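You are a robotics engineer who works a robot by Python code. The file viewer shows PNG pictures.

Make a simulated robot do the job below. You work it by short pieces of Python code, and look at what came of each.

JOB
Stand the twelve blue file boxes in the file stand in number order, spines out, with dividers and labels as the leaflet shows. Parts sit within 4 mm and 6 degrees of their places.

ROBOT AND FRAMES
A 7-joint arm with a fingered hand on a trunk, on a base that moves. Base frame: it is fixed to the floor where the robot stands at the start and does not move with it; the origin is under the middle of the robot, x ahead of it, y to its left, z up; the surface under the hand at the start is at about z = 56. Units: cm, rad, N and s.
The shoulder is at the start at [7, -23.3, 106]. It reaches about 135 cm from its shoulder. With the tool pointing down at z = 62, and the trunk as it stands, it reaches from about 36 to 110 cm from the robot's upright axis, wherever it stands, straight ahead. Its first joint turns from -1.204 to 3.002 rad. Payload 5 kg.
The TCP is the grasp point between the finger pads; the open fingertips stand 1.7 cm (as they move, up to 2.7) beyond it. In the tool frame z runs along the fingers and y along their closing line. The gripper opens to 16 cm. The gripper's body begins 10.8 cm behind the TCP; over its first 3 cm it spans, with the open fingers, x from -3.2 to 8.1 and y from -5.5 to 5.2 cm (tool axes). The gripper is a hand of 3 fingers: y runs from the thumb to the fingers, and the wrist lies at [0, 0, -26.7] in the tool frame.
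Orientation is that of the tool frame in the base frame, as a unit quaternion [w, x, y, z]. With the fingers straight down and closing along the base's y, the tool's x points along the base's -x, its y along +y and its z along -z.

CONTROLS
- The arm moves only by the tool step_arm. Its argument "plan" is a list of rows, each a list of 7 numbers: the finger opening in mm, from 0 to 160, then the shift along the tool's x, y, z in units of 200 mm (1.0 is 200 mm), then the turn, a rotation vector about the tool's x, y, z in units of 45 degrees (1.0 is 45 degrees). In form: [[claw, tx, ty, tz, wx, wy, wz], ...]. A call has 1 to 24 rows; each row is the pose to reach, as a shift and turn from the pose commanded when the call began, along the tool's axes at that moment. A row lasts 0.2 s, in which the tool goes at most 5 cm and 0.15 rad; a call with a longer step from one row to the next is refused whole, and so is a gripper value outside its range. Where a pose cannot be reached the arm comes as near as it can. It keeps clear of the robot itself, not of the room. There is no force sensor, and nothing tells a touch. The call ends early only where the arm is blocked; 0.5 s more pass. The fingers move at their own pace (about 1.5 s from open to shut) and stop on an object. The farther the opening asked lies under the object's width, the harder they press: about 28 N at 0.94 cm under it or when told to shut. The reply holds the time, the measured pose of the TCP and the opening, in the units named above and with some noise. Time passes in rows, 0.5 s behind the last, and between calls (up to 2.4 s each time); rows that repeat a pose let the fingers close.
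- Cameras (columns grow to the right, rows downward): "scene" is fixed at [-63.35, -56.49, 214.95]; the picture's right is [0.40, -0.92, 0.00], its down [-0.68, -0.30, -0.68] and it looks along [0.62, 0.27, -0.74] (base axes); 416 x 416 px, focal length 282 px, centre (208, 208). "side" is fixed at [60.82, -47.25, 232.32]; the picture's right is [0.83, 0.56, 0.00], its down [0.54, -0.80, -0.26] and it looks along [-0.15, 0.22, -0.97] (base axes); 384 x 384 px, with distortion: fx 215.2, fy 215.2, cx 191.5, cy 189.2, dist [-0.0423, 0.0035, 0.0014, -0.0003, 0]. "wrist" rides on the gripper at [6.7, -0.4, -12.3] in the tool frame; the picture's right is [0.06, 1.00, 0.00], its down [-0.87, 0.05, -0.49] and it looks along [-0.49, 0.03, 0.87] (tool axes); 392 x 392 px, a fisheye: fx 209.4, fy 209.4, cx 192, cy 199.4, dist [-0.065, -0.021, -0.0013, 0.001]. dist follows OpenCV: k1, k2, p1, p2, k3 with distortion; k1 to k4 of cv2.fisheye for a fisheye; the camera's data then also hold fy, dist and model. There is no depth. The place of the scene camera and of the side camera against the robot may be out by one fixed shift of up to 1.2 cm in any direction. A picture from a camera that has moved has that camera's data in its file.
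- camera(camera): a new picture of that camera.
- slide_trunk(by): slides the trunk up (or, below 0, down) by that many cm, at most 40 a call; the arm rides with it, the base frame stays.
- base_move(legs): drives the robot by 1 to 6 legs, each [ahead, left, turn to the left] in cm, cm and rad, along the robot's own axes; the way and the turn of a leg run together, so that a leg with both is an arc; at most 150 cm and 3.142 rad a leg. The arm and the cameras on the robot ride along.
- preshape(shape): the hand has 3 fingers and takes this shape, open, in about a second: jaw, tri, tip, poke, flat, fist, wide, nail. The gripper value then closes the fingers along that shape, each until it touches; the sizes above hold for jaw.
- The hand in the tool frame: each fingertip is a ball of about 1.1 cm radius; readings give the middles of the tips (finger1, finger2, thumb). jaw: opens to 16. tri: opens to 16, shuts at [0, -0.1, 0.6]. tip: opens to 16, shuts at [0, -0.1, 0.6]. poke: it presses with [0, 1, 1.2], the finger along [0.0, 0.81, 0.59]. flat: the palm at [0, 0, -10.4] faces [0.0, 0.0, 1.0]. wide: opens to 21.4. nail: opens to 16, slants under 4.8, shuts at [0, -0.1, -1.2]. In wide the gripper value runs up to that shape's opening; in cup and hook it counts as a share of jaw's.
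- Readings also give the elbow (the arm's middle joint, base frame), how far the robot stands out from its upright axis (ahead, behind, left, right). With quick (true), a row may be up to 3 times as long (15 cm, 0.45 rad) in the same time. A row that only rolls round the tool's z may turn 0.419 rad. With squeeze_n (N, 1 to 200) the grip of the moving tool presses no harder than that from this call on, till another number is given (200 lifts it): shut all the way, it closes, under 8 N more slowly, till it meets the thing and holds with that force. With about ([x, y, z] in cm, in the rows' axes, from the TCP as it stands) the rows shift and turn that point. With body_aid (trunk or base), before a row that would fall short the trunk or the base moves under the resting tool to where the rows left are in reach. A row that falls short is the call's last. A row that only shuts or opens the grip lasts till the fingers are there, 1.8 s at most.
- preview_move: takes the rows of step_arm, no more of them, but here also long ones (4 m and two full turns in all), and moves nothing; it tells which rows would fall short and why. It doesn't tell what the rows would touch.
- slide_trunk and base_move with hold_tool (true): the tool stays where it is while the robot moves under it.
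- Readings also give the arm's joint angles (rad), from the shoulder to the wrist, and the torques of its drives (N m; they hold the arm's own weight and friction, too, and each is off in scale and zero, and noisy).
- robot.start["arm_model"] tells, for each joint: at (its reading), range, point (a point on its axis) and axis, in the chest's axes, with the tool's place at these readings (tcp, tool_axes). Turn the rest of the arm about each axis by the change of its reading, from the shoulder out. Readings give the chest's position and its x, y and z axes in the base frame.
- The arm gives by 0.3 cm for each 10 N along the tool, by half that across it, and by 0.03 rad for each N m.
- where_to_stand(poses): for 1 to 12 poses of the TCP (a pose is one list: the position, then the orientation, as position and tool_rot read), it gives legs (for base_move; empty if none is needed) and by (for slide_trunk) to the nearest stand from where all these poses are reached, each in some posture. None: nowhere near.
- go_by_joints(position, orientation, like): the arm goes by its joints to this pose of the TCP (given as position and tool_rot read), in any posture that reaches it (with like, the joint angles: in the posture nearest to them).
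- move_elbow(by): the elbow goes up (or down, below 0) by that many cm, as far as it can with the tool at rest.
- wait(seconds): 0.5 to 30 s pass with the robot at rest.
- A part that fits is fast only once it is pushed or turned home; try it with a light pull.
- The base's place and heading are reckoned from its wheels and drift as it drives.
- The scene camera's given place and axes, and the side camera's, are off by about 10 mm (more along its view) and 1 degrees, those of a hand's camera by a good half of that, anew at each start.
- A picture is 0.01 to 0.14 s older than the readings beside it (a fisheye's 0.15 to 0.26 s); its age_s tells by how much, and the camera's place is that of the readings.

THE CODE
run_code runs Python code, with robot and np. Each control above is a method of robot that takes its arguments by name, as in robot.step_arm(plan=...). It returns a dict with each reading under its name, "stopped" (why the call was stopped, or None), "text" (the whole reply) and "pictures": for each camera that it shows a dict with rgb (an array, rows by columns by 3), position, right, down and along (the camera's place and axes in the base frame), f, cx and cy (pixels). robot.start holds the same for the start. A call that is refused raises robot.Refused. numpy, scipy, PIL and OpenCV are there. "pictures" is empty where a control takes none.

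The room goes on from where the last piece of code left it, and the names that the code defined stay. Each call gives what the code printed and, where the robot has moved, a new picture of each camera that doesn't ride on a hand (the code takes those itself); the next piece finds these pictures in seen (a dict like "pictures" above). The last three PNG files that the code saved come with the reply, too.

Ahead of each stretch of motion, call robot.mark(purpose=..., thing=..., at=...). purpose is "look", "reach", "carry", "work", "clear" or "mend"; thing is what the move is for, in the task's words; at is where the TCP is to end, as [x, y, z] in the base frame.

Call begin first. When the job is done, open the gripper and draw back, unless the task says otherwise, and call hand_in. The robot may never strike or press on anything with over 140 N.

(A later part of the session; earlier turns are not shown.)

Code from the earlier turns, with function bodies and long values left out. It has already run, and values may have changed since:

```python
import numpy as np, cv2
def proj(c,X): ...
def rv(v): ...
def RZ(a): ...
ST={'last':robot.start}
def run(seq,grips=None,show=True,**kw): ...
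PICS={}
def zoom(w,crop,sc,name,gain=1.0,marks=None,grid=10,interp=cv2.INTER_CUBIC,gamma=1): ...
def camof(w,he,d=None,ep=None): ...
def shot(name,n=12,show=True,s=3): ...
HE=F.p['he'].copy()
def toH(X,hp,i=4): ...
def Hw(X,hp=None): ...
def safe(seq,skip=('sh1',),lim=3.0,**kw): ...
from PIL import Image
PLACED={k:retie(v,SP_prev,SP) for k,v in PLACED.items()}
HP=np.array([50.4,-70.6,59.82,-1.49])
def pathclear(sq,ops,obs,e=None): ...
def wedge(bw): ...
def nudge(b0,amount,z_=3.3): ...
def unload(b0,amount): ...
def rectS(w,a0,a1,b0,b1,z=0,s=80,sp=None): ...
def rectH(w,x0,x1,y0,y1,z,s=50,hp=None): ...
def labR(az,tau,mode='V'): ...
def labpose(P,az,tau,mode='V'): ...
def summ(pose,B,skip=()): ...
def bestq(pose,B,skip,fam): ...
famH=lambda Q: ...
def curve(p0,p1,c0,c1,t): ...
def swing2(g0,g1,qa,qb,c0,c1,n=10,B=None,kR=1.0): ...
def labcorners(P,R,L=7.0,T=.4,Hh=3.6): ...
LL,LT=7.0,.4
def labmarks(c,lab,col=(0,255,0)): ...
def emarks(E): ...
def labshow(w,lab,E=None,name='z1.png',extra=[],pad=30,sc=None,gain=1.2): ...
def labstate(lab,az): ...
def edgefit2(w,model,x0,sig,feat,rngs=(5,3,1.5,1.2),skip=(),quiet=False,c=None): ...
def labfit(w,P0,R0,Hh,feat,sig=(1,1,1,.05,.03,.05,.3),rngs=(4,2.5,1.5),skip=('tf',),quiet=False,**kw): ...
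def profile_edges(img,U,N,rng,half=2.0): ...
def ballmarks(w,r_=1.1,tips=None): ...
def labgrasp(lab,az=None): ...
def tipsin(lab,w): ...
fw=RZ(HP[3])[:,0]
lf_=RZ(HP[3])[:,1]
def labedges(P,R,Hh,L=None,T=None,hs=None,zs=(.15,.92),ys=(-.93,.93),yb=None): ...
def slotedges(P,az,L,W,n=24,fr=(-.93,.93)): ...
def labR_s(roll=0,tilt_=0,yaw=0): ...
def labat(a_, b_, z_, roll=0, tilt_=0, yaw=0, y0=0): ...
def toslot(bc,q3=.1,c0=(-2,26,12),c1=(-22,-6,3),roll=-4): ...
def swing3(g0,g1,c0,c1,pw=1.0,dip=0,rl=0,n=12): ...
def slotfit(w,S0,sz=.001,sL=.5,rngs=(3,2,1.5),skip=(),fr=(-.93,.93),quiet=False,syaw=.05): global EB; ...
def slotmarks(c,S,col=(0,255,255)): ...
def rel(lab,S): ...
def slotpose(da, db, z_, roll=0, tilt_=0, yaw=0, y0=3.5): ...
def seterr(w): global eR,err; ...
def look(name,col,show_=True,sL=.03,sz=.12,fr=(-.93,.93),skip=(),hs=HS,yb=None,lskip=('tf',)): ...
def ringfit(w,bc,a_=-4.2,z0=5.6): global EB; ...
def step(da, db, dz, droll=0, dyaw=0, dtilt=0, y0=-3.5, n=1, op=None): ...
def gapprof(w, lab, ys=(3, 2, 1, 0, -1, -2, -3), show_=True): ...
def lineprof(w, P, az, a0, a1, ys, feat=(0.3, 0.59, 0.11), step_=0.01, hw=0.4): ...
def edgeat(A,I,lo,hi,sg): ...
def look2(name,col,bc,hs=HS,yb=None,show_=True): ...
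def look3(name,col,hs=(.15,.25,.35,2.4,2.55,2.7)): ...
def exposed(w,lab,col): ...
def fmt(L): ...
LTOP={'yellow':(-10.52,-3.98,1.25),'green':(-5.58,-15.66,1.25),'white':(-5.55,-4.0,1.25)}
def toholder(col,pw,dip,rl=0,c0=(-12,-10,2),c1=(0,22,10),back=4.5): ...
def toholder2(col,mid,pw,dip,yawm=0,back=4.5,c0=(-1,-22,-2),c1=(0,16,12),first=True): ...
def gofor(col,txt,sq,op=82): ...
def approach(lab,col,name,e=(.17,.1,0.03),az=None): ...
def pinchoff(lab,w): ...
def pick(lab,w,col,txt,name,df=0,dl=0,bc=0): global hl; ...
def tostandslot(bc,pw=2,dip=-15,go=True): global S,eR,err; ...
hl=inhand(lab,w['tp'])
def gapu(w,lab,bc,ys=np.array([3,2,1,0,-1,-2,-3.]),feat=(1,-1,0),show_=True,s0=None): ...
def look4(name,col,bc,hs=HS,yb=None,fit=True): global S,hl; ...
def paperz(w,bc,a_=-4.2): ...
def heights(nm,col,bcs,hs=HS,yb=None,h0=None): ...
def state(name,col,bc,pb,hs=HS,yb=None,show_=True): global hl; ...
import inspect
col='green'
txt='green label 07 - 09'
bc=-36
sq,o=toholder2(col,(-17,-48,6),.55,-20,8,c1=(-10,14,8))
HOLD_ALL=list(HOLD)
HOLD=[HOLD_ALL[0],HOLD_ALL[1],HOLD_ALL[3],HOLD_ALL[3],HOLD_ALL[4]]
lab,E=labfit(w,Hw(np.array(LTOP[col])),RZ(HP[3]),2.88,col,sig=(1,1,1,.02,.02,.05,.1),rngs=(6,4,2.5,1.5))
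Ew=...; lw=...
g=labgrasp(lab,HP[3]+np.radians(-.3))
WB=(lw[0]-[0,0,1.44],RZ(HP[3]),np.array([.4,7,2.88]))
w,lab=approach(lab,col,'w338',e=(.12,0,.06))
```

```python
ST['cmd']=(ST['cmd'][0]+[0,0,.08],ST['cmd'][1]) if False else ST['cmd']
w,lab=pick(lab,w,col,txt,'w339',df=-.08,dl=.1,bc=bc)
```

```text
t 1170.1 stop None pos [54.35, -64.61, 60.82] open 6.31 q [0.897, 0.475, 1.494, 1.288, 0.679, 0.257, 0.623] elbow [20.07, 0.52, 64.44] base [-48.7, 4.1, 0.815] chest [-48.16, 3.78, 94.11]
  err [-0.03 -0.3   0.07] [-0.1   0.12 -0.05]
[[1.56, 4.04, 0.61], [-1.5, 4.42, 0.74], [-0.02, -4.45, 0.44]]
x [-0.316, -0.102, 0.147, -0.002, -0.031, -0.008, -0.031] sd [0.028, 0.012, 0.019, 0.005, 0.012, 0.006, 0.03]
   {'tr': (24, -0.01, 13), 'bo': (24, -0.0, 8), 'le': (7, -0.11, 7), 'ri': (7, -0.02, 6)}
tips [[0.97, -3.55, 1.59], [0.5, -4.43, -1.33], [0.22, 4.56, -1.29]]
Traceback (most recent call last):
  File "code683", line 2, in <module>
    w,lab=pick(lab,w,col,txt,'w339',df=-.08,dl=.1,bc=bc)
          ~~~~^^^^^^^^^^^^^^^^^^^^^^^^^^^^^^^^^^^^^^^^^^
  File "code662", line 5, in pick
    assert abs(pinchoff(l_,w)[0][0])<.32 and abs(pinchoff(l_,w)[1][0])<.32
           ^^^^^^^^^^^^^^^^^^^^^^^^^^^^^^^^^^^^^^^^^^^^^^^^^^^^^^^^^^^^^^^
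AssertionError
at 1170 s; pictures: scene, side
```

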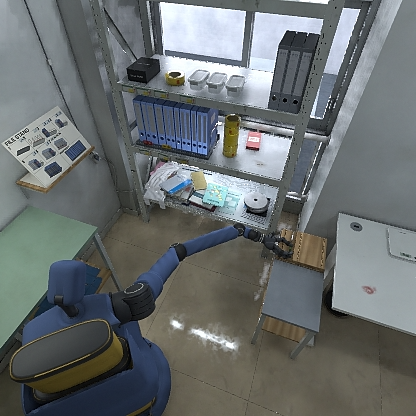

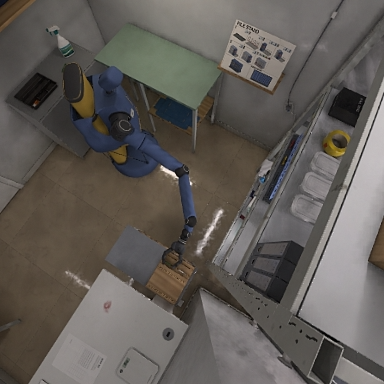

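```python
w=shot('w340',show=False)
for hs in [(.15,.25,.35,2.0,2.2,2.4,2.6),(.15,.25,.35,2.4,2.55,2.7)]:
    l_,E=labfit(w,lab[0],lab[1],lab[2],col,sig=(.2,.3,.2,.02,.03,.02,.05),hs=hs,rngs=(5,3,2,1.5)); print('tips',tipsin(l_,w),pinchoff(l_,w),toH(l_[0],HP)); labstate(l_,HP[3])
labshow(w,l_,E,pad=35,gain=2.0,extra=ballmarks(w))
```

```text
x [-0.323, -0.101, 0.151, -0.002, -0.031, -0.008, -0.033] sd [0.028, 0.012, 0.019, 0.005, 0.012, 0.007, 0.03]
   {'tr': (24, 0.02, 13), 'bo': (24, -0.0, 8), 'le': (7, -0.12, 7), 'ri': (7, -0.01, 6)}
tips [[0.97, -3.55, 1.58], [0.5, -4.44, -1.34], [0.23, 4.56, -1.29]] [[0.32, 4.81, -1.33], [0.38, -4.47, -1.31]] [[ -5.7  -15.69   1.48]]
top centre [ 54.24 -64.57  61.3 ] yaw -0.16 roll(left end up) 0.12 tilt(top back) -1.78 h 2.89
x [-0.337, -0.1, 0.161, 0.001, -0.028, -0.005, -0.046] sd [0.027, 0.012, 0.018, 0.005, 0.012, 0.006, 0.028]
   {'tr': (24, 0.03, 13), 'bo': (24, -0.01, 8), 'le': (6, -0.03, 7), 'ri': (6, -0.04, 6)}
tips [[0.97, -3.55, 1.58], [0.5, -4.44, -1.34], [0.26, 4.55, -1.32]] [[0.35, 4.8, -1.36], [0.39, -4.48, -1.31]] [[ -5.71 -15.68   1.49]]
top centre [ 54.24 -64.56  61.31] yaw 0.00 roll(left end up) 0.26 tilt(top back) -1.60 h 2.88
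at 1170 s; pictures: z1.png
```

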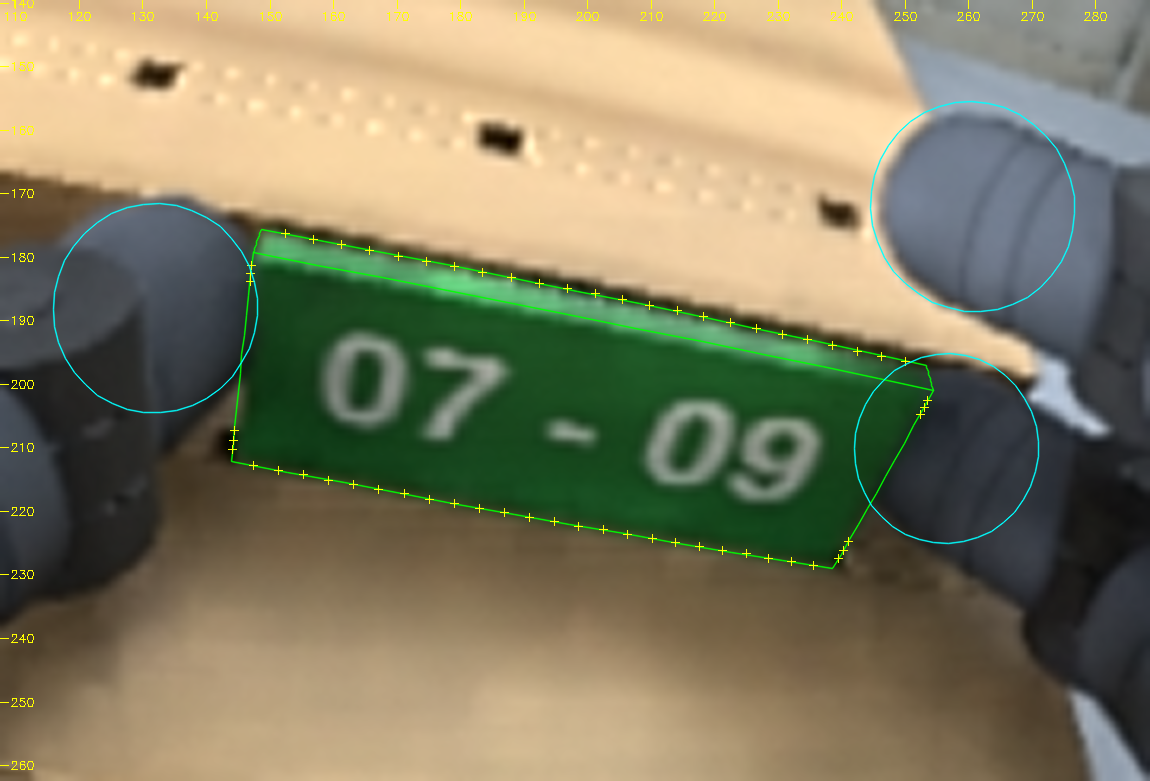

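```python
p0=(ST['cmd'][0]-fw*.28+[0,0,.12],ST['cmd'][1])
robot.mark(purpose='mend',thing=txt,at=[float(x) for x in p0[0]])
r=run([ST['cmd'],p0],[76,76])
w=shot('w341',show=False)
lab2,E=labfit(w,lab[0],lab[1],lab[2],col,sig=(1,1,1,.01,.015,.03,.05),hs=(.15,.25,.35,2.0,2.2,2.4,2.6),rngs=(6,4,2.5,1.5)); labstate(lab2,HP[3]); print(toH(lab2[0],HP),'tips in label frame',tipsin(lab2,w),'nominal',pinchoff(lab2,w)); labshow(w,lab2,E,extra=ballmarks(w),pad=35,gain=1.6)
```

```text
t 1171.5 stop None pos [54.45, -64.27, 60.81] open 7.65 q [0.899, 0.469, 1.491, 1.293, 0.681, 0.257, 0.621] elbow [19.97, 0.71, 64.23] base [-48.69, 4.1, 0.815] chest [-48.16, 3.79, 94.11]
  err [ 0.1  -0.23 -0.06] [-0.1   0.12 -0.05]
x [-0.366, -0.146, 0.114, -0.003, -0.003, -0.01, -0.016] sd [0.027, 0.011, 0.019, 0.005, 0.01, 0.006, 0.024]
   {'tr': (24, -0.01, 14), 'bo': (24, 0.01, 8), 'le': (7, -0.05, 8), 'ri': (7, 0.01, 7)}
top centre [ 54.19 -64.53  61.26] yaw -0.28 roll(left end up) 0.03 tilt(top back) -0.20 h 2.91
[[ -5.74 -15.73   1.44]] tips in label frame [[0.69, -4.28, 1.65], [0.19, -4.86, -1.23], [-0.0, 5.14, -1.28]] nominal [[0.05, 4.87, -1.27], [0.13, -4.41, -1.26]]
at 1172 s; pictures: scene, side, z1.png
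```

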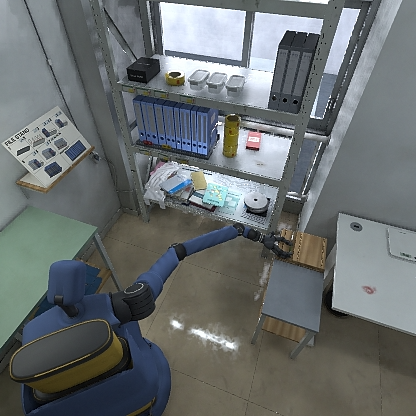

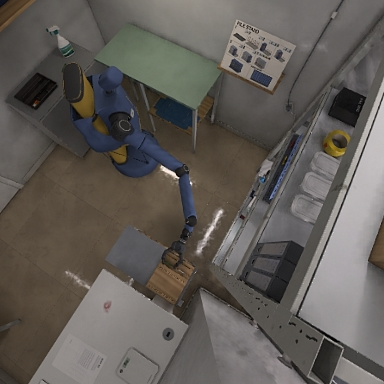

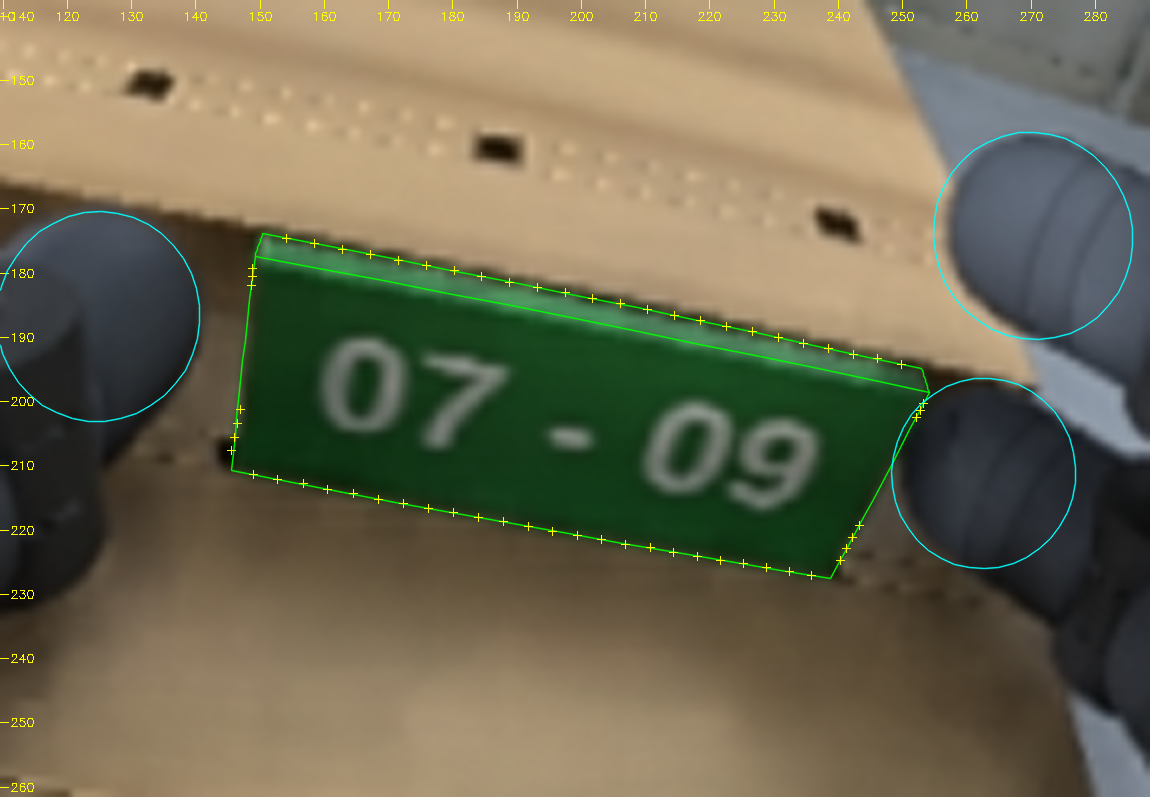

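```python
p0=(ST['cmd'][0]-fw*.25-lf_*.08+[0,0,.1],ST['cmd'][1])
r=run([p0],[76])
w=shot('w342',show=False)
lab2,E=labfit(w,lab2[0],lab2[1],lab2[2],col,sig=(1,1,1,.01,.015,.03,.05),hs=(.15,.25,.35,2.0,2.2,2.4,2.6),rngs=(6,4,2.5,1.5)); labstate(lab2,HP[3]); print(toH(lab2[0],HP),'tips in label frame',tipsin(lab2,w),'nominal',pinchoff(lab2,w)); labshow(w,lab2,E,extra=ballmarks(w),pad=35,gain=1.6)
```

```text
t 1172.0 stop None pos [54.23, -63.91, 60.94] open 7.65 q [0.899, 0.464, 1.491, 1.3, 0.681, 0.255, 0.62] elbow [19.5, 1.17, 64.25] base [-48.69, 4.1, 0.815] chest [-48.16, 3.79, 94.11]
  err [-0.02 -0.12 -0.03] [-0.22  0.12 -0.15]
x [-0.094, -0.047, -0.038, -0.004, -0.002, -0.003, 0.011] sd [0.028, 0.012, 0.019, 0.005, 0.011, 0.006, 0.024]
   {'tr': (24, -0.0, 14), 'bo': (24, -0.02, 8), 'le': (7, 0.0, 8), 'ri': (7, 0.01, 7)}
top centre [ 54.14 -64.44  61.22] yaw -0.45 roll(left end up) -0.18 tilt(top back) -0.32 h 2.92
[[ -5.84 -15.78   1.4 ]] tips in label frame [[0.49, -4.32, 1.75], [-0.01, -4.9, -1.14], [-0.23, 5.1, -1.15]] nominal [[-0.18, 4.83, -1.14], [-0.07, -4.45, -1.17]]
at 1172 s; pictures: scene, side, z1.png
```

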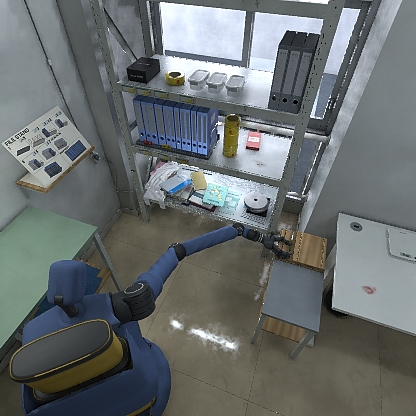

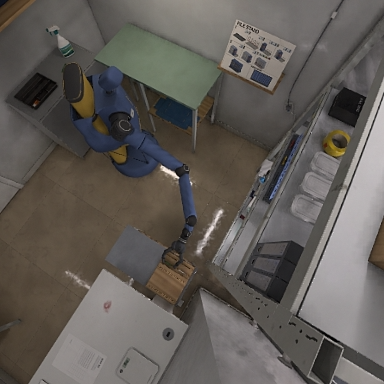

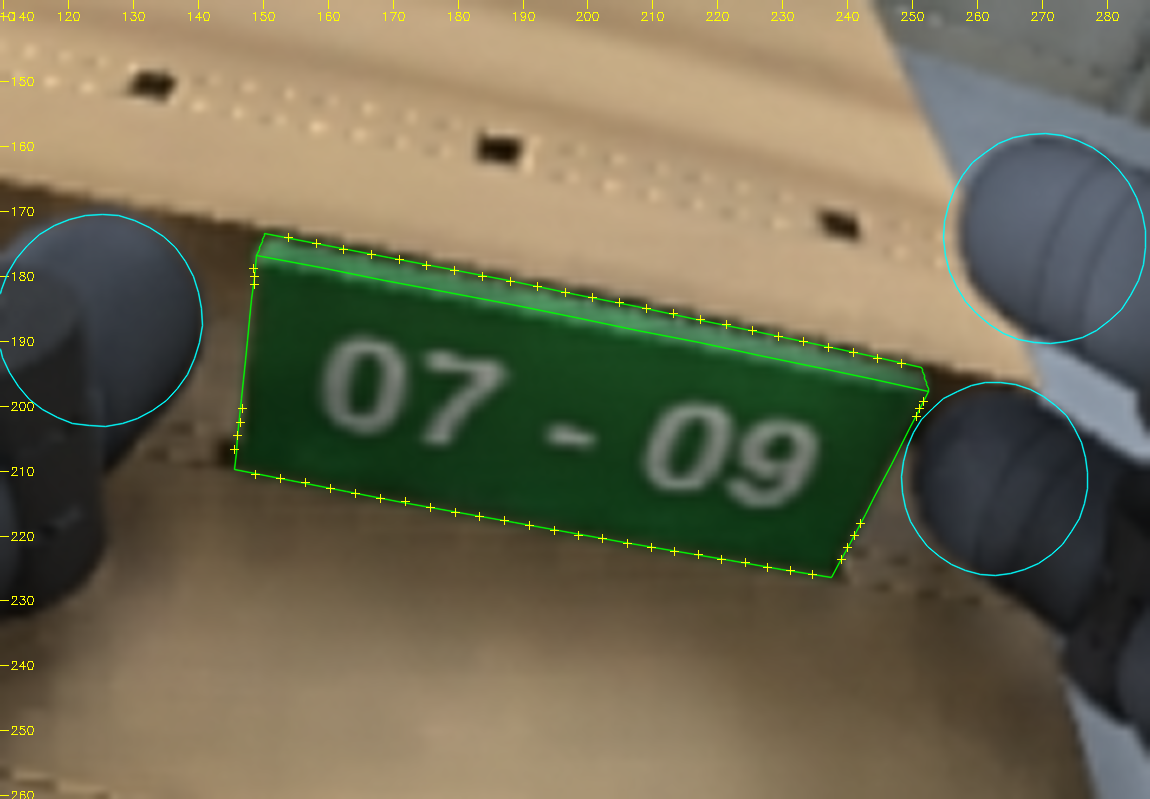

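```python
robot.mark(purpose='reach',thing=txt,at=[float(x) for x in ST['cmd'][0]])
w,lab=pick(lab2,w,col,txt,'w343',df=0,dl=0,bc=bc)
```

```text
t 1173.7 stop None pos [54.23, -63.94, 60.94] open 6.04 q [0.899, 0.466, 1.491, 1.299, 0.681, 0.255, 0.62] elbow [19.5, 1.17, 64.25] base [-48.69, 4.1, 0.815] chest [-48.16, 3.79, 94.11]
  err [-0.02 -0.15 -0.03] [-0.2   0.1   0.08]
[[1.54, 3.85, 0.64], [-1.5, 4.39, 0.82], [0.0, -4.15, 0.53]]
x [0.376, -0.129, -0.025, 0.019, 0.052, 0.017, -0.007] sd [0.038, 0.012, 0.025, 0.006, 0.016, 0.008, 0.03]
   {'tr': (24, -0.0, 16), 'bo': (24, -0.02, 8), 'le': (7, -0.01, 7), 'ri': (7, 0.05, 7)}
tips [[-0.03, -3.19, 1.77], [-0.23, -4.26, -1.13], [-0.39, 4.41, -1.14]]
Traceback (most recent call last):
  File "code687", line 2, in <module>
    w,lab=pick(lab2,w,col,txt,'w343',df=0,dl=0,bc=bc)
          ~~~~^^^^^^^^^^^^^^^^^^^^^^^^^^^^^^^^^^^^^^^
  File "code662", line 5, in pick
    assert abs(pinchoff(l_,w)[0][0])<.32 and abs(pinchoff(l_,w)[1][0])<.32
           ^^^^^^^^^^^^^^^^^^^^^^^^^^^^^^^^^^^^^^^^^^^^^^^^^^^^^^^^^^^^^^^
AssertionError
at 1174 s; pictures: scene, side
```

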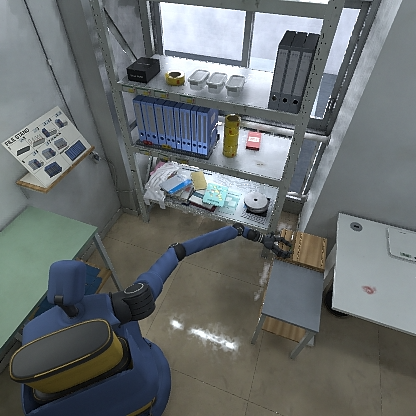

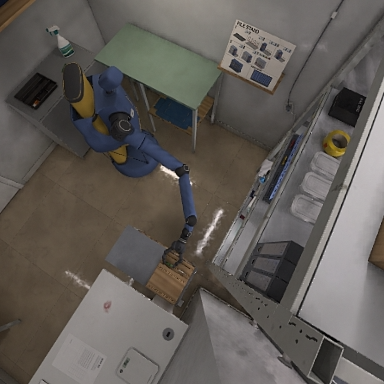

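```python
w=shot('w344',show=False)
for hs in [(.15,.25,.35,2.4,2.55,2.7)]:
    l_,E=labfit(w,lab2[0],lab2[1],lab2[2],col,sig=(.3,.3,.2,.02,.05,.02,.05),hs=hs,rngs=(5,3,2,1.5)); print('tips',tipsin(l_,w),pinchoff(l_,w),toH(l_[0],HP)); labstate(l_,HP[3])
labshow(w,l_,E,pad=35,gain=2.0,extra=ballmarks(w))
print(w['read']['fingertips'],w['read'].get('opening'))
for nm in PICS:
    if nm.startswith('w3') and nm>='w318' and nm<'w345':
        try: print(nm,PICS[nm]['read']['fingertips'])
        except Exception as e: print(nm,e)
```

```text
x [0.363, -0.127, -0.012, 0.025, 0.071, 0.025, -0.048] sd [0.036, 0.012, 0.023, 0.006, 0.016, 0.008, 0.03]
   {'tr': (24, -0.01, 16), 'bo': (24, 0.0, 8), 'le': (6, 0.02, 8), 'ri': (6, 0.0, 6)}
tips [[-0.07, -3.18, 1.77], [-0.23, -4.27, -1.12], [-0.32, 4.41, -1.19]] [[-0.31, 4.95, -1.29], [-0.43, -4.33, -1.08]] [[ -5.47 -15.91   1.39]]
top centre [ 54.04 -64.81  61.21] yaw 0.94 roll(left end up) 1.31 tilt(top back) 3.72 h 2.87
[[1.54, 3.85, 0.64], [-1.5, 4.39, 0.82], [0.0, -4.15, 0.53]] 6.04
w32 [[1.5, 0.53, 0.58], [-1.47, 0.53, 0.61], [0.0, -0.58, 0.24]]
w33 [[1.5, 0.53, 0.58], [-1.47, 0.53, 0.61], [0.0, -0.58, 0.24]]
w34 [[1.5, 0.53, 0.58], [-1.47, 0.53, 0.61], [-0.05, -0.68, 0.44]]
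w318 [[1.45, 4.11, 0.66], [-1.49, 4.3, 0.79], [-0.05, -4.29, 0.55]]
w319 [[1.45, 4.11, 0.66], [-1.49, 4.3, 0.79], [-0.05, -4.29, 0.55]]
w320 [[1.45, 4.11, 0.66], [-1.49, 4.3, 0.79], [-0.05, -4.29, 0.55]]
w321 [[1.45, 4.11, 0.66], [-1.49, 4.3, 0.79], [-0.05, -4.29, 0.55]]
w322 [[1.45, 4.11, 0.66], [-1.49, 4.3, 0.79], [-0.05, -4.29, 0.55]]
w323 [[1.45, 5.13, 0.66], [-1.55, 5.09, 0.67], [0.03, -5.3, 0.56]]
w324 [[1.45, 5.13, 0.66], [-1.54, 5.19, 0.75], [0.03, -5.3, 0.56]]
w325 [[1.5, 4.95, 0.56], [-1.52, 4.9, 0.68], [-0.05, -5.09, 0.51]]
w326a [[1.48, 3.74, 0.59], [-1.53, 4.46, 0.64], [0.0, -4.27, 0.54]]
w326 [[1.49, 4.01, 0.57], [-1.51, 4.32, 0.69], [-0.03, -4.44, 0.46]]
w327 [[1.48, 4.1, 0.64], [-1.51, 4.32, 0.69], [-0.03, -4.44, 0.46]]
w328 [[1.48, 4.1, 0.64], [-1.51, 4.32, 0.69], [-0.03, -4.44, 0.46]]
w329 [[1.48, 4.1, 0.64], [-1.51, 4.32, 0.69], [-0.03, -4.44, 0.46]]
w330 [[1.48, 4.1, 0.64], [-1.51, 4.32, 0.69], [-0.03, -4.44, 0.46]]
w331 [[1.48, 4.1, 0.64], [-1.51, 4.32, 0.69], [-0.03, -4.44, 0.46]]
w332 [[1.48, 4.1, 0.64], [-1.51, 4.32, 0.69], [-0.03, -4.44, 0.46]]
w333 [[1.48, 4.1, 0.64], [-1.51, 4.32, 0.69], [-0.03, -4.44, 0.46]]
w334 [[1.48, 4.1, 0.64], [-1.51, 4.32, 0.69], [-0.03, -4.44, 0.46]]
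w335 [[1.48, 4.1, 0.64], [-1.48, 4.23, 0.72], [-0.02, -4.33, 0.53]]
w336 [[1.52, 5.09, 0.59], [-1.49, 5.28, 0.62], [0.0, -5.3, 0.47]]
w337 [[1.52, 5.09, 0.59], [-1.49, 5.28, 0.62], [0.0, -5.3, 0.47]]
w338 [[1.58, 4.92, 0.68], [-1.58, 5.0, 0.62], [-0.04, -5.06, 0.5]]
w339a [[1.56, 4.04, 0.61], [-1.5, 4.42, 0.74], [-0.02, -4.45, 0.44]]
w340 [[1.56, 4.04, 0.61], [-1.5, 4.42, 0.74], [-0.02, -4.45, 0.44]]
w341 [[1.45, 4.81, 0.66], [-1.53, 4.91, 0.67], [0.03, -4.97, 0.48]]
w342 [[1.45, 4.81, 0.66], [-1.53, 4.91, 0.67], [0.03, -4.97, 0.48]]
w343a [[1.54, 3.85, 0.64], [-1.5, 4.39, 0.82], [0.0, -4.15, 0.53]]
w344 [[1.54, 3.85, 0.64], [-1.5, 4.39, 0.82], [0.0, -4.15, 0.53]]
at 1174 s; pictures: z1.png
```

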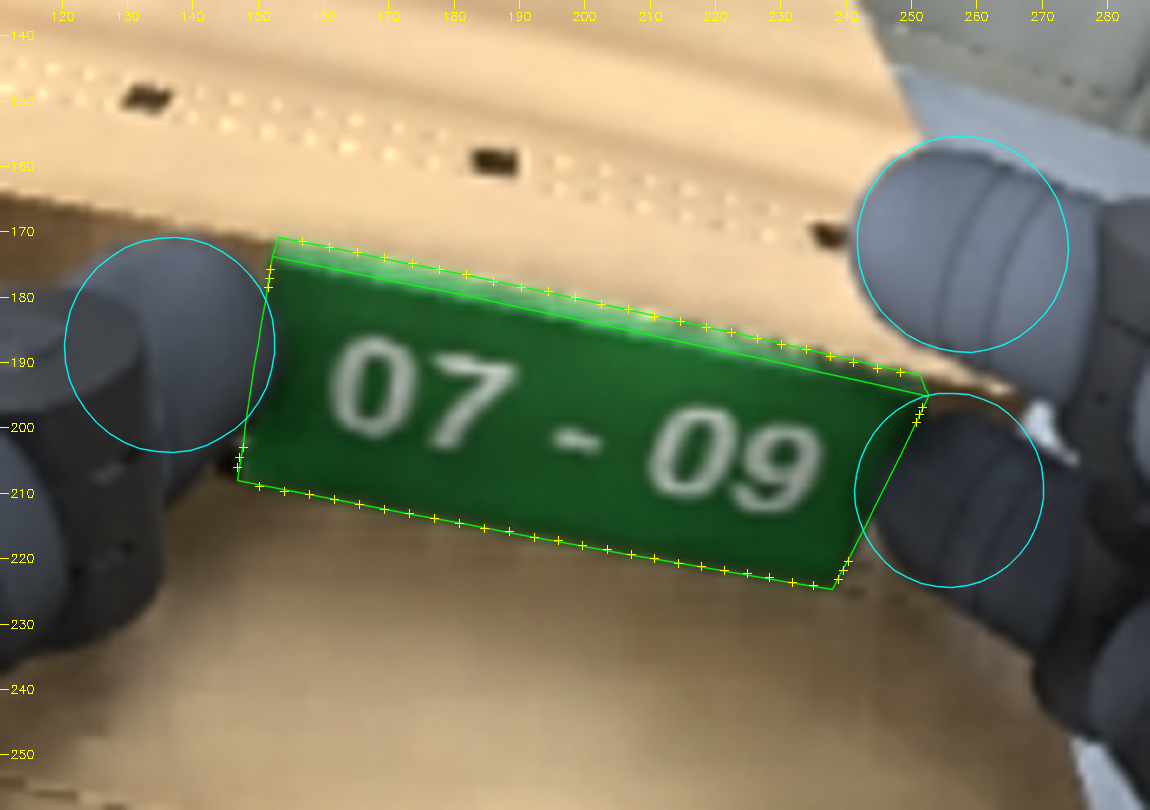

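```python
names=[n for n in PICS if n[:2]=='w3' and len(n)>=4 and n[1:4].isdigit() and 300<=int(n[1:4])<=326]
print(names)
l0h=(hl[0].copy(),hl[1].copy(),hl[2])
ims=[]
for nm in names:
    w_=PICS[nm]
    if 'tp' not in w_: continue
    print(nm,w_['read']['opening'],w_['read']['fingertips'])
for nm in ['w325','w326a','w326','w342','w344']:
    ims.append(zoom(PICS[nm],(115,150,280,250),4,None,gain=1.6))
Image.fromarray(np.vstack([np.hstack(ims[:2]),np.hstack([ims[3],ims[4]]),np.hstack([ims[2],ims[2]*0])])).save('z1.png')
```

```text
['w300', 'w301', 'w302', 'w303', 'w304', 'w305', 'w306', 'w307', 'w308', 'w309', 'w310', 'w311', 'w312', 'w313', 'w314', 'w315', 'w316', 'w317', 'w318', 'w319', 'w320', 'w321', 'w322', 'w323', 'w324', 'w325', 'w326a', 'w326']
w300 0.8 [[1.47, 1.56, 0.73], [-1.48, 1.52, 0.57], [0.0, -1.53, 0.52]]
w301 0.79 [[1.47, 1.56, 0.73], [-1.51, 1.31, 0.6], [0.0, -1.53, 0.52]]
w302 0.86 [[1.47, 1.56, 0.73], [-1.47, 1.32, 0.46], [0.0, -1.53, 0.52]]
w303 0.83 [[1.47, 1.56, 0.73], [-1.55, 1.42, 0.61], [0.0, -1.53, 0.52]]
w304 8.36 [[1.54, 5.18, 0.64], [-1.53, 5.23, 0.6], [0.04, -5.44, 0.56]]
w305 8.36 [[1.54, 5.18, 0.64], [-1.53, 5.23, 0.6], [0.04, -5.44, 0.56]]
w306 7.99 [[1.47, 5.15, 0.61], [-1.46, 5.1, 0.56], [-0.02, -5.24, 0.5]]
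w307 7.43 [[1.55, 4.8, 0.57], [-1.52, 4.79, 0.61], [-0.03, -4.84, 0.53]]
w308 6.2 [[1.47, 3.79, 0.7], [-1.5, 4.38, 0.73], [0.01, -4.37, 0.51]]
w309 6.42 [[1.56, 4.09, 0.62], [-1.53, 4.42, 0.62], [-0.01, -4.45, 0.46]]
w310 6.35 [[1.56, 4.09, 0.62], [-1.45, 4.42, 0.63], [-0.01, -4.45, 0.46]]
w311 6.28 [[1.56, 4.09, 0.62], [-1.48, 4.39, 0.56], [-0.01, -4.45, 0.46]]
w312 6.36 [[1.45, 4.11, 0.66], [-1.5, 4.39, 0.68], [-0.01, -4.45, 0.46]]
w313 6.26 [[1.45, 4.11, 0.66], [-1.53, 4.34, 0.69], [-0.05, -4.29, 0.55]]
w314 6.25 [[1.45, 4.11, 0.66], [-1.53, 4.34, 0.69], [-0.05, -4.29, 0.55]]
w315 6.25 [[1.45, 4.11, 0.66], [-1.53, 4.34, 0.69], [-0.05, -4.29, 0.55]]
w316 6.25 [[1.45, 4.11, 0.66], [-1.53, 4.34, 0.69], [-0.05, -4.29, 0.55]]
w317 6.22 [[1.45, 4.11, 0.66], [-1.49, 4.3, 0.79], [-0.05, -4.29, 0.55]]
w318 6.22 [[1.45, 4.11, 0.66], [-1.49, 4.3, 0.79], [-0.05, -4.29, 0.55]]
w319 6.22 [[1.45, 4.11, 0.66], [-1.49, 4.3, 0.79], [-0.05, -4.29, 0.55]]
w320 6.22 [[1.45, 4.11, 0.66], [-1.49, 4.3, 0.79], [-0.05, -4.29, 0.55]]
w321 6.22 [[1.45, 4.11, 0.66], [-1.49, 4.3, 0.79], [-0.05, -4.29, 0.55]]
w322 6.22 [[1.45, 4.11, 0.66], [-1.49, 4.3, 0.79], [-0.05, -4.29, 0.55]]
w323 8.12 [[1.45, 5.13, 0.66], [-1.55, 5.09, 0.67], [0.03, -5.3, 0.56]]
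w324 8.13 [[1.45, 5.13, 0.66], [-1.54, 5.19, 0.75], [0.03, -5.3, 0.56]]
w325 7.88 [[1.5, 4.95, 0.56], [-1.52, 4.9, 0.68], [-0.05, -5.09, 0.51]]
w326a 6.16 [[1.48, 3.74, 0.59], [-1.53, 4.46, 0.64], [0.0, -4.27, 0.54]]
w326 6.31 [[1.49, 4.01, 0.57], [-1.51, 4.32, 0.69], [-0.03, -4.44, 0.46]]
at 1174 s; pictures: z1.png
```

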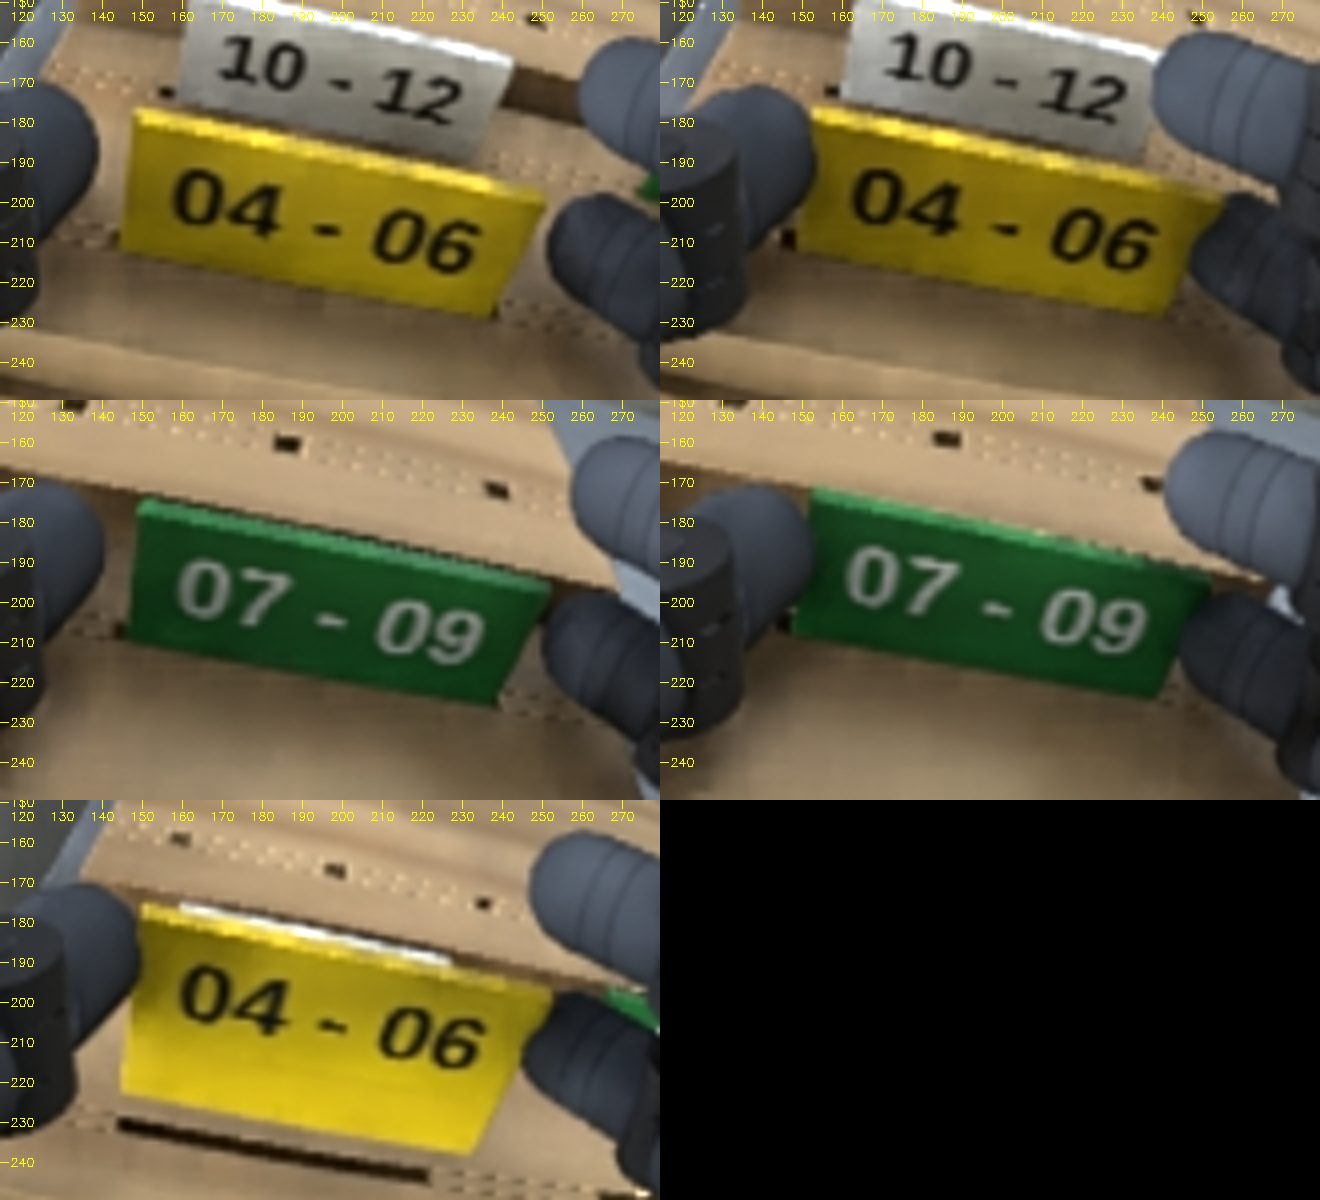

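```python
for nm,c_,top in [('w307','red',(-10.5,-15.7,1.25)),('w308','red',(-10.5,-15.7,1.25)),('w325','yellow',(-10.5,-3.98,1.25)),('w326a','yellow',(-10.5,-3.98,1.25)),('w338','green',(-5.5,-15.6,1.25)),('w340','green',(-5.5,-15.6,1.25)),('w341','green',(-5.5,-15.6,1.25)),('w342','green',(-5.5,-15.6,1.25)),('w344','green',(-5.5,-15.6,1.25))]:
    w_=PICS[nm]
    l_,E=labfit(w_,Hw(np.array(top)),RZ(HP[3]),2.88,c_,sig=(1,1,1,.02,.04,.03,.03),hs=(.15,.25,.35,2.3,2.45,2.6),rngs=(7,5,3,2,1.5),quiet=True)
    R_=RZ(HP[3]).T@l_[1]
    print(nm,c_,pinchoff(l_,w_),toH(l_[0],HP),'tilt %.1f'%np.degrees(R_[0,2]), proj(camof(w_,HE),labcorners(l_[0],l_[1],LL,LT,l_[2]))[[0,1,4,5]].round(1).tolist())
```

```text
w307 red [[0.11, 4.68, -1.1], [0.18, -4.6, -1.01]] [[-10.64 -15.61   1.29]] tilt 0.3 [[146.0, 179.7], [250.6, 201.2], [142.6, 212.2], [235.5, 229.3]]
w308 red [[0.17, 4.91, -1.34], [0.15, -4.37, -1.15]] [[-10.63 -15.84   1.34]] tilt -0.8 [[150.0, 178.2], [254.6, 200.5], [145.6, 210.8], [238.5, 228.2]]
w325 yellow [[0.03, 4.78, -1.09], [0.12, -4.5, -1.04]] [[-10.38  -3.56   1.39]] tilt 0.8 [[147.7, 179.1], [251.7, 200.5], [144.0, 212.0], [236.8, 229.0]]
w326a yellow [[0.11, 5.07, -1.26], [0.06, -4.21, -1.08]] [[-10.52  -3.85   1.42]] tilt 0.7 [[152.7, 178.6], [255.9, 200.4], [147.8, 211.9], [240.1, 228.8]]
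w338 green [[0.18, 4.56, -1.24], [0.18, -4.72, -1.2]] [[ -5.41 -15.57   1.35]] tilt -0.0 [[144.1, 177.9], [250.0, 198.9], [141.0, 211.4], [234.8, 228.0]]
w340 green [[0.36, 4.8, -1.36], [0.39, -4.48, -1.31]] [[ -5.72 -15.68   1.49]] tilt -1.6 [[147.4, 179.3], [254.4, 200.9], [144.0, 212.1], [238.6, 229.0]]
w341 green [[0.08, 4.86, -1.28], [0.14, -4.42, -1.26]] [[ -5.75 -15.73   1.45]] tilt 0.2 [[149.2, 177.3], [254.1, 198.6], [145.4, 210.7], [238.8, 227.5]]
w342 green [[-0.14, 4.83, -1.16], [-0.07, -4.45, -1.16]] [[ -5.84 -15.78   1.41]] tilt 0.2 [[149.0, 176.8], [252.4, 197.7], [145.4, 209.8], [237.6, 226.4]]
w344 green [[-0.32, 4.95, -1.29], [-0.43, -4.33, -1.08]] [[ -5.47 -15.91   1.39]] tilt 3.8 [[152.2, 173.8], [252.7, 195.2], [147.0, 208.0], [237.9, 224.7]]
at 1174 s; pictures: none, as the robot has not moved
```

```python
p0=(ST['cmd'][0]+fw*.27-lf_*.12+[0,0,.06],ST['cmd'][1])
robot.mark(purpose='mend',thing=txt,at=[float(x) for x in p0[0]])
r=run([ST['cmd'],p0],[75,75])
def gl(name,lab0,col):
    w=shot(name,show=False)
    l_,E=labfit(w,lab0[0],RZ(HP[3]),2.88,col,sig=(1,1,1,.02,.04,.03,.03),hs=(.15,.25,.35,2.3,2.45,2.6),rngs=(7,5,3,2,1.5),quiet=True)
    labstate(l_,HP[3]); print(name,pinchoff(l_,w),toH(l_[0],HP),proj(camof(w,HE),labcorners(l_[0],l_[1],LL,LT,l_[2]))[[0,1,4,5]].round(1).tolist()); labshow(w,l_,E,extra=ballmarks(w),pad=35,gain=1.6); return w,l_
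w,lab2=gl('w345',lab2,col)
```

```text
t 1175.4 stop None pos [54.05, -64.26, 61.04] open 7.45 q [0.899, 0.468, 1.491, 1.3, 0.681, 0.253, 0.62] elbow [19.74, 0.91, 64.43] base [-48.69, 4.1, 0.815] chest [-48.16, 3.78, 94.11]
  err [-0.11 -0.19  0.01] [-0.09  0.22  0.08]
top centre [ 53.95 -65.    61.2 ] yaw -0.03 roll(left end up) 0.12 tilt(top back) 4.84 h 2.92
w345 [[-0.35, 4.87, -1.11], [-0.29, -4.41, -1.08]] [[ -5.29 -16.01   1.38]] [[150.5, 175.4], [251.6, 196.0], [146.0, 210.2], [237.4, 226.7]]
at 1175 s; pictures: scene, side, z1.png
```

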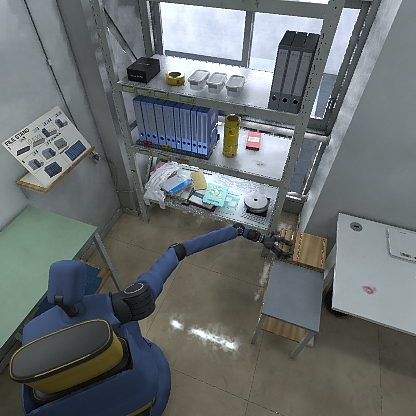

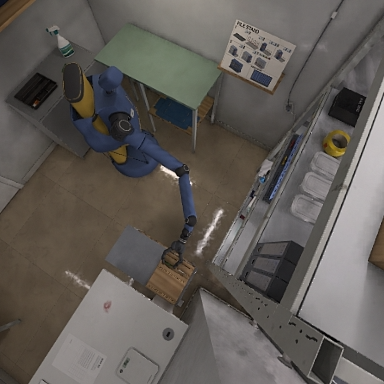

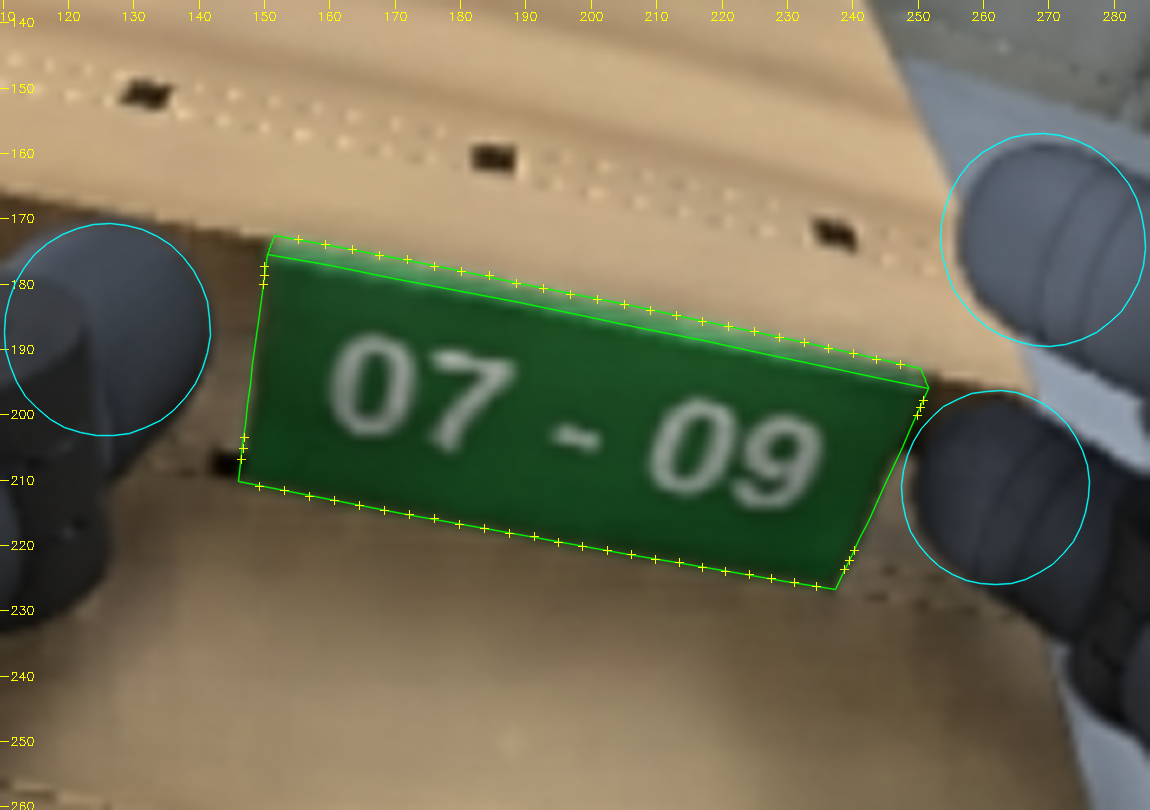

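```python
c0=ST['cmd']; piv=c0[0]+c0[1]@np.array([-.75,0,.58]); Q_=rv(RZ(HP[3])@np.radians([0,4.3,0]))
p0=(piv+fw*.38-lf_*.12+Q_@(c0[0]-piv),Q_@c0[1]); o=safe([p0],skip=('stack','trolley'))
pathclear([p0],75,HOLD[:2]+[WB],np.zeros(3))
r=run([p0],[75])
w,lab2=gl('w346',lab2,col)
```

```text
{'ok': True, 'q': array([0.93, 0.5 , 1.5 , 1.27, 0.71, 0.21, 0.6 ]), 'm': 0.75, 'cl': (28.3, 'postR', 0)}
hand clear [0.6]
t 1175.9 stop None pos [54.1, -64.6, 60.91] open 7.45 q [0.935, 0.483, 1.496, 1.309, 0.71, 0.204, 0.586] elbow [20.79, 0.79, 65.88] base [-48.7, 4.1, 0.815] chest [-48.17, 3.78, 94.11]
  err [ 0.03 -0.08 -0.15] [-0.34 -0.04 -0.02]
top centre [ 54.05 -65.08  61.03] yaw 0.28 roll(left end up) 0.25 tilt(top back) 6.56 h 2.94
w346 [[-0.03, 4.73, -1.08], [-0.03, -4.55, -1.06]] [[ -5.2  -15.92   1.21]] [[147.3, 178.1], [250.7, 198.5], [143.6, 212.5], [235.9, 228.6]]
at 1176 s; pictures: scene, side, z1.png
```

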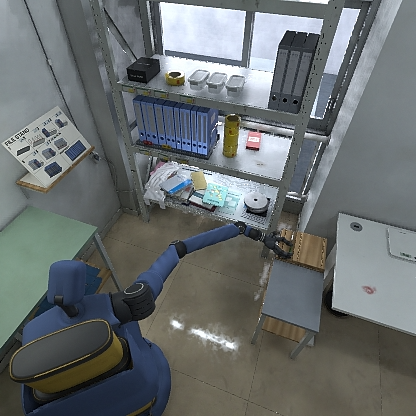

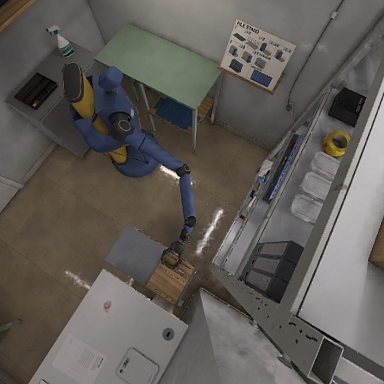

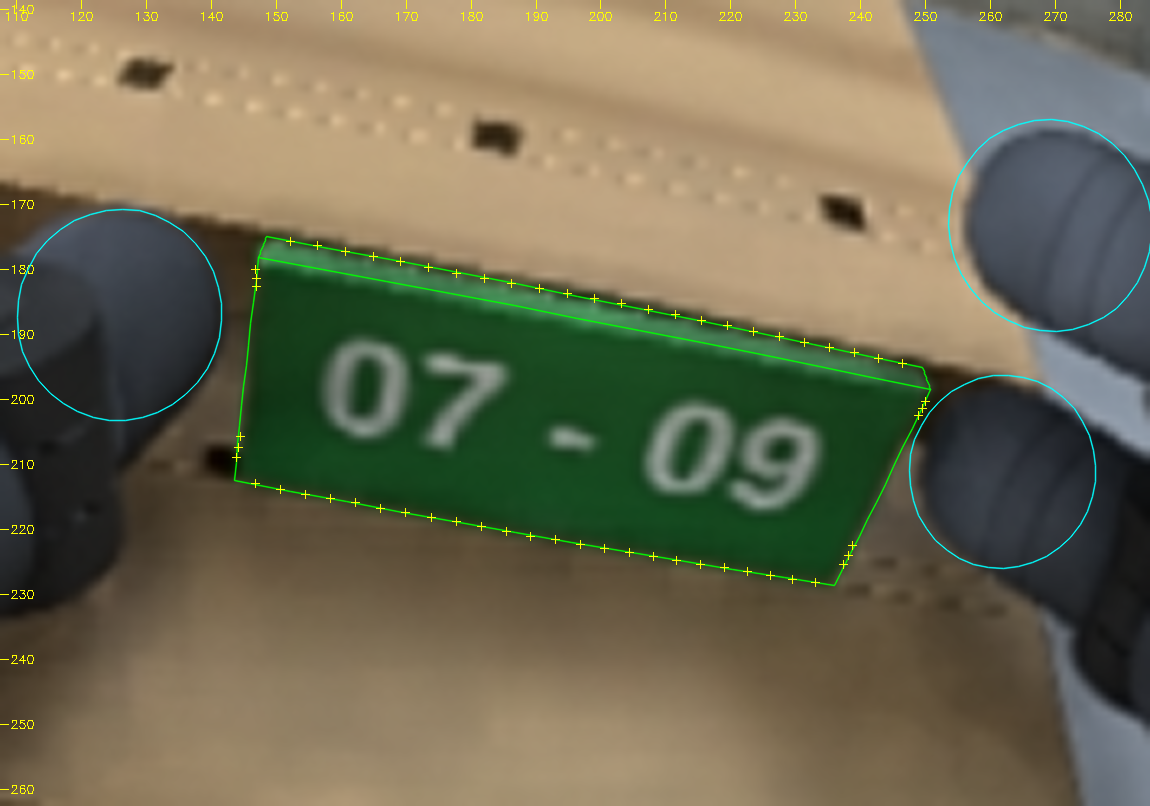

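```python
robot.mark(purpose='reach',thing=txt,at=[float(x) for x in ST['cmd'][0]])
w,lab=pick(lab2,w,col,txt,'w347',df=.11,dl=0,bc=bc)
```

```text
t 1177.2 stop None pos [54.05, -64.68, 61.06] open 6.15 q [0.941, 0.489, 1.496, 1.306, 0.714, 0.199, 0.581] elbow [21.01, 0.57, 66.09] base [-48.69, 4.1, 0.815] chest [-48.14, 3.78, 94.11]
  err [-0.03 -0.05 -0.  ] [0.15 0.08 0.18]
[[1.53, 3.74, 0.65], [-1.59, 4.36, 0.58], [-0.05, -4.33, 0.46]]
x [-0.148, -0.162, 0.28, 0.023, -0.024, 0.018, 0.019] sd [0.031, 0.014, 0.019, 0.006, 0.013, 0.007, 0.03]
   {'tr': (24, -0.03, 14), 'bo': (24, -0.0, 11), 'le': (7, 0.03, 7), 'ri': (7, -0.01, 9)}
tips [[0.65, -3.12, 1.78], [0.07, -4.31, -1.12], [0.19, 4.52, -1.24]]
t 1178.5 stop None pos [54.13, -63.27, 65.08] open 6.31 q [0.979, 0.475, 1.445, 1.36, 0.745, 0.182, 0.529] elbow [21.55, 2.27, 67.73] base [-48.7, 4.1, 0.815] chest [-48.16, 3.79, 94.11]
  err [ 0.17 -0.13  0.02] [0.25 0.19 0.19]
x [0.152, 0.027, -0.213, 0.015, 0.015, -0.017, 0.0] sd [0.026, 0.012, 0.018, 0.004, 0.004, 0.005, 0.001]
   {'tr': (24, 0.01, 16), 'bo': (24, -0.01, 15), 'le': (11, 0.03, 15), 'ri': (11, 0.04, 16)}
top centre [ 53.94 -63.6   65.09] yaw 0.13 roll(left end up) 2.31 tilt(top back) 6.17 h 4.00
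tips [[0.44, -3.45, 2.15], [0.12, -4.35, -0.76], [0.0, 4.6, -1.14]]
at 1178 s; pictures: scene, side, z1.png
```

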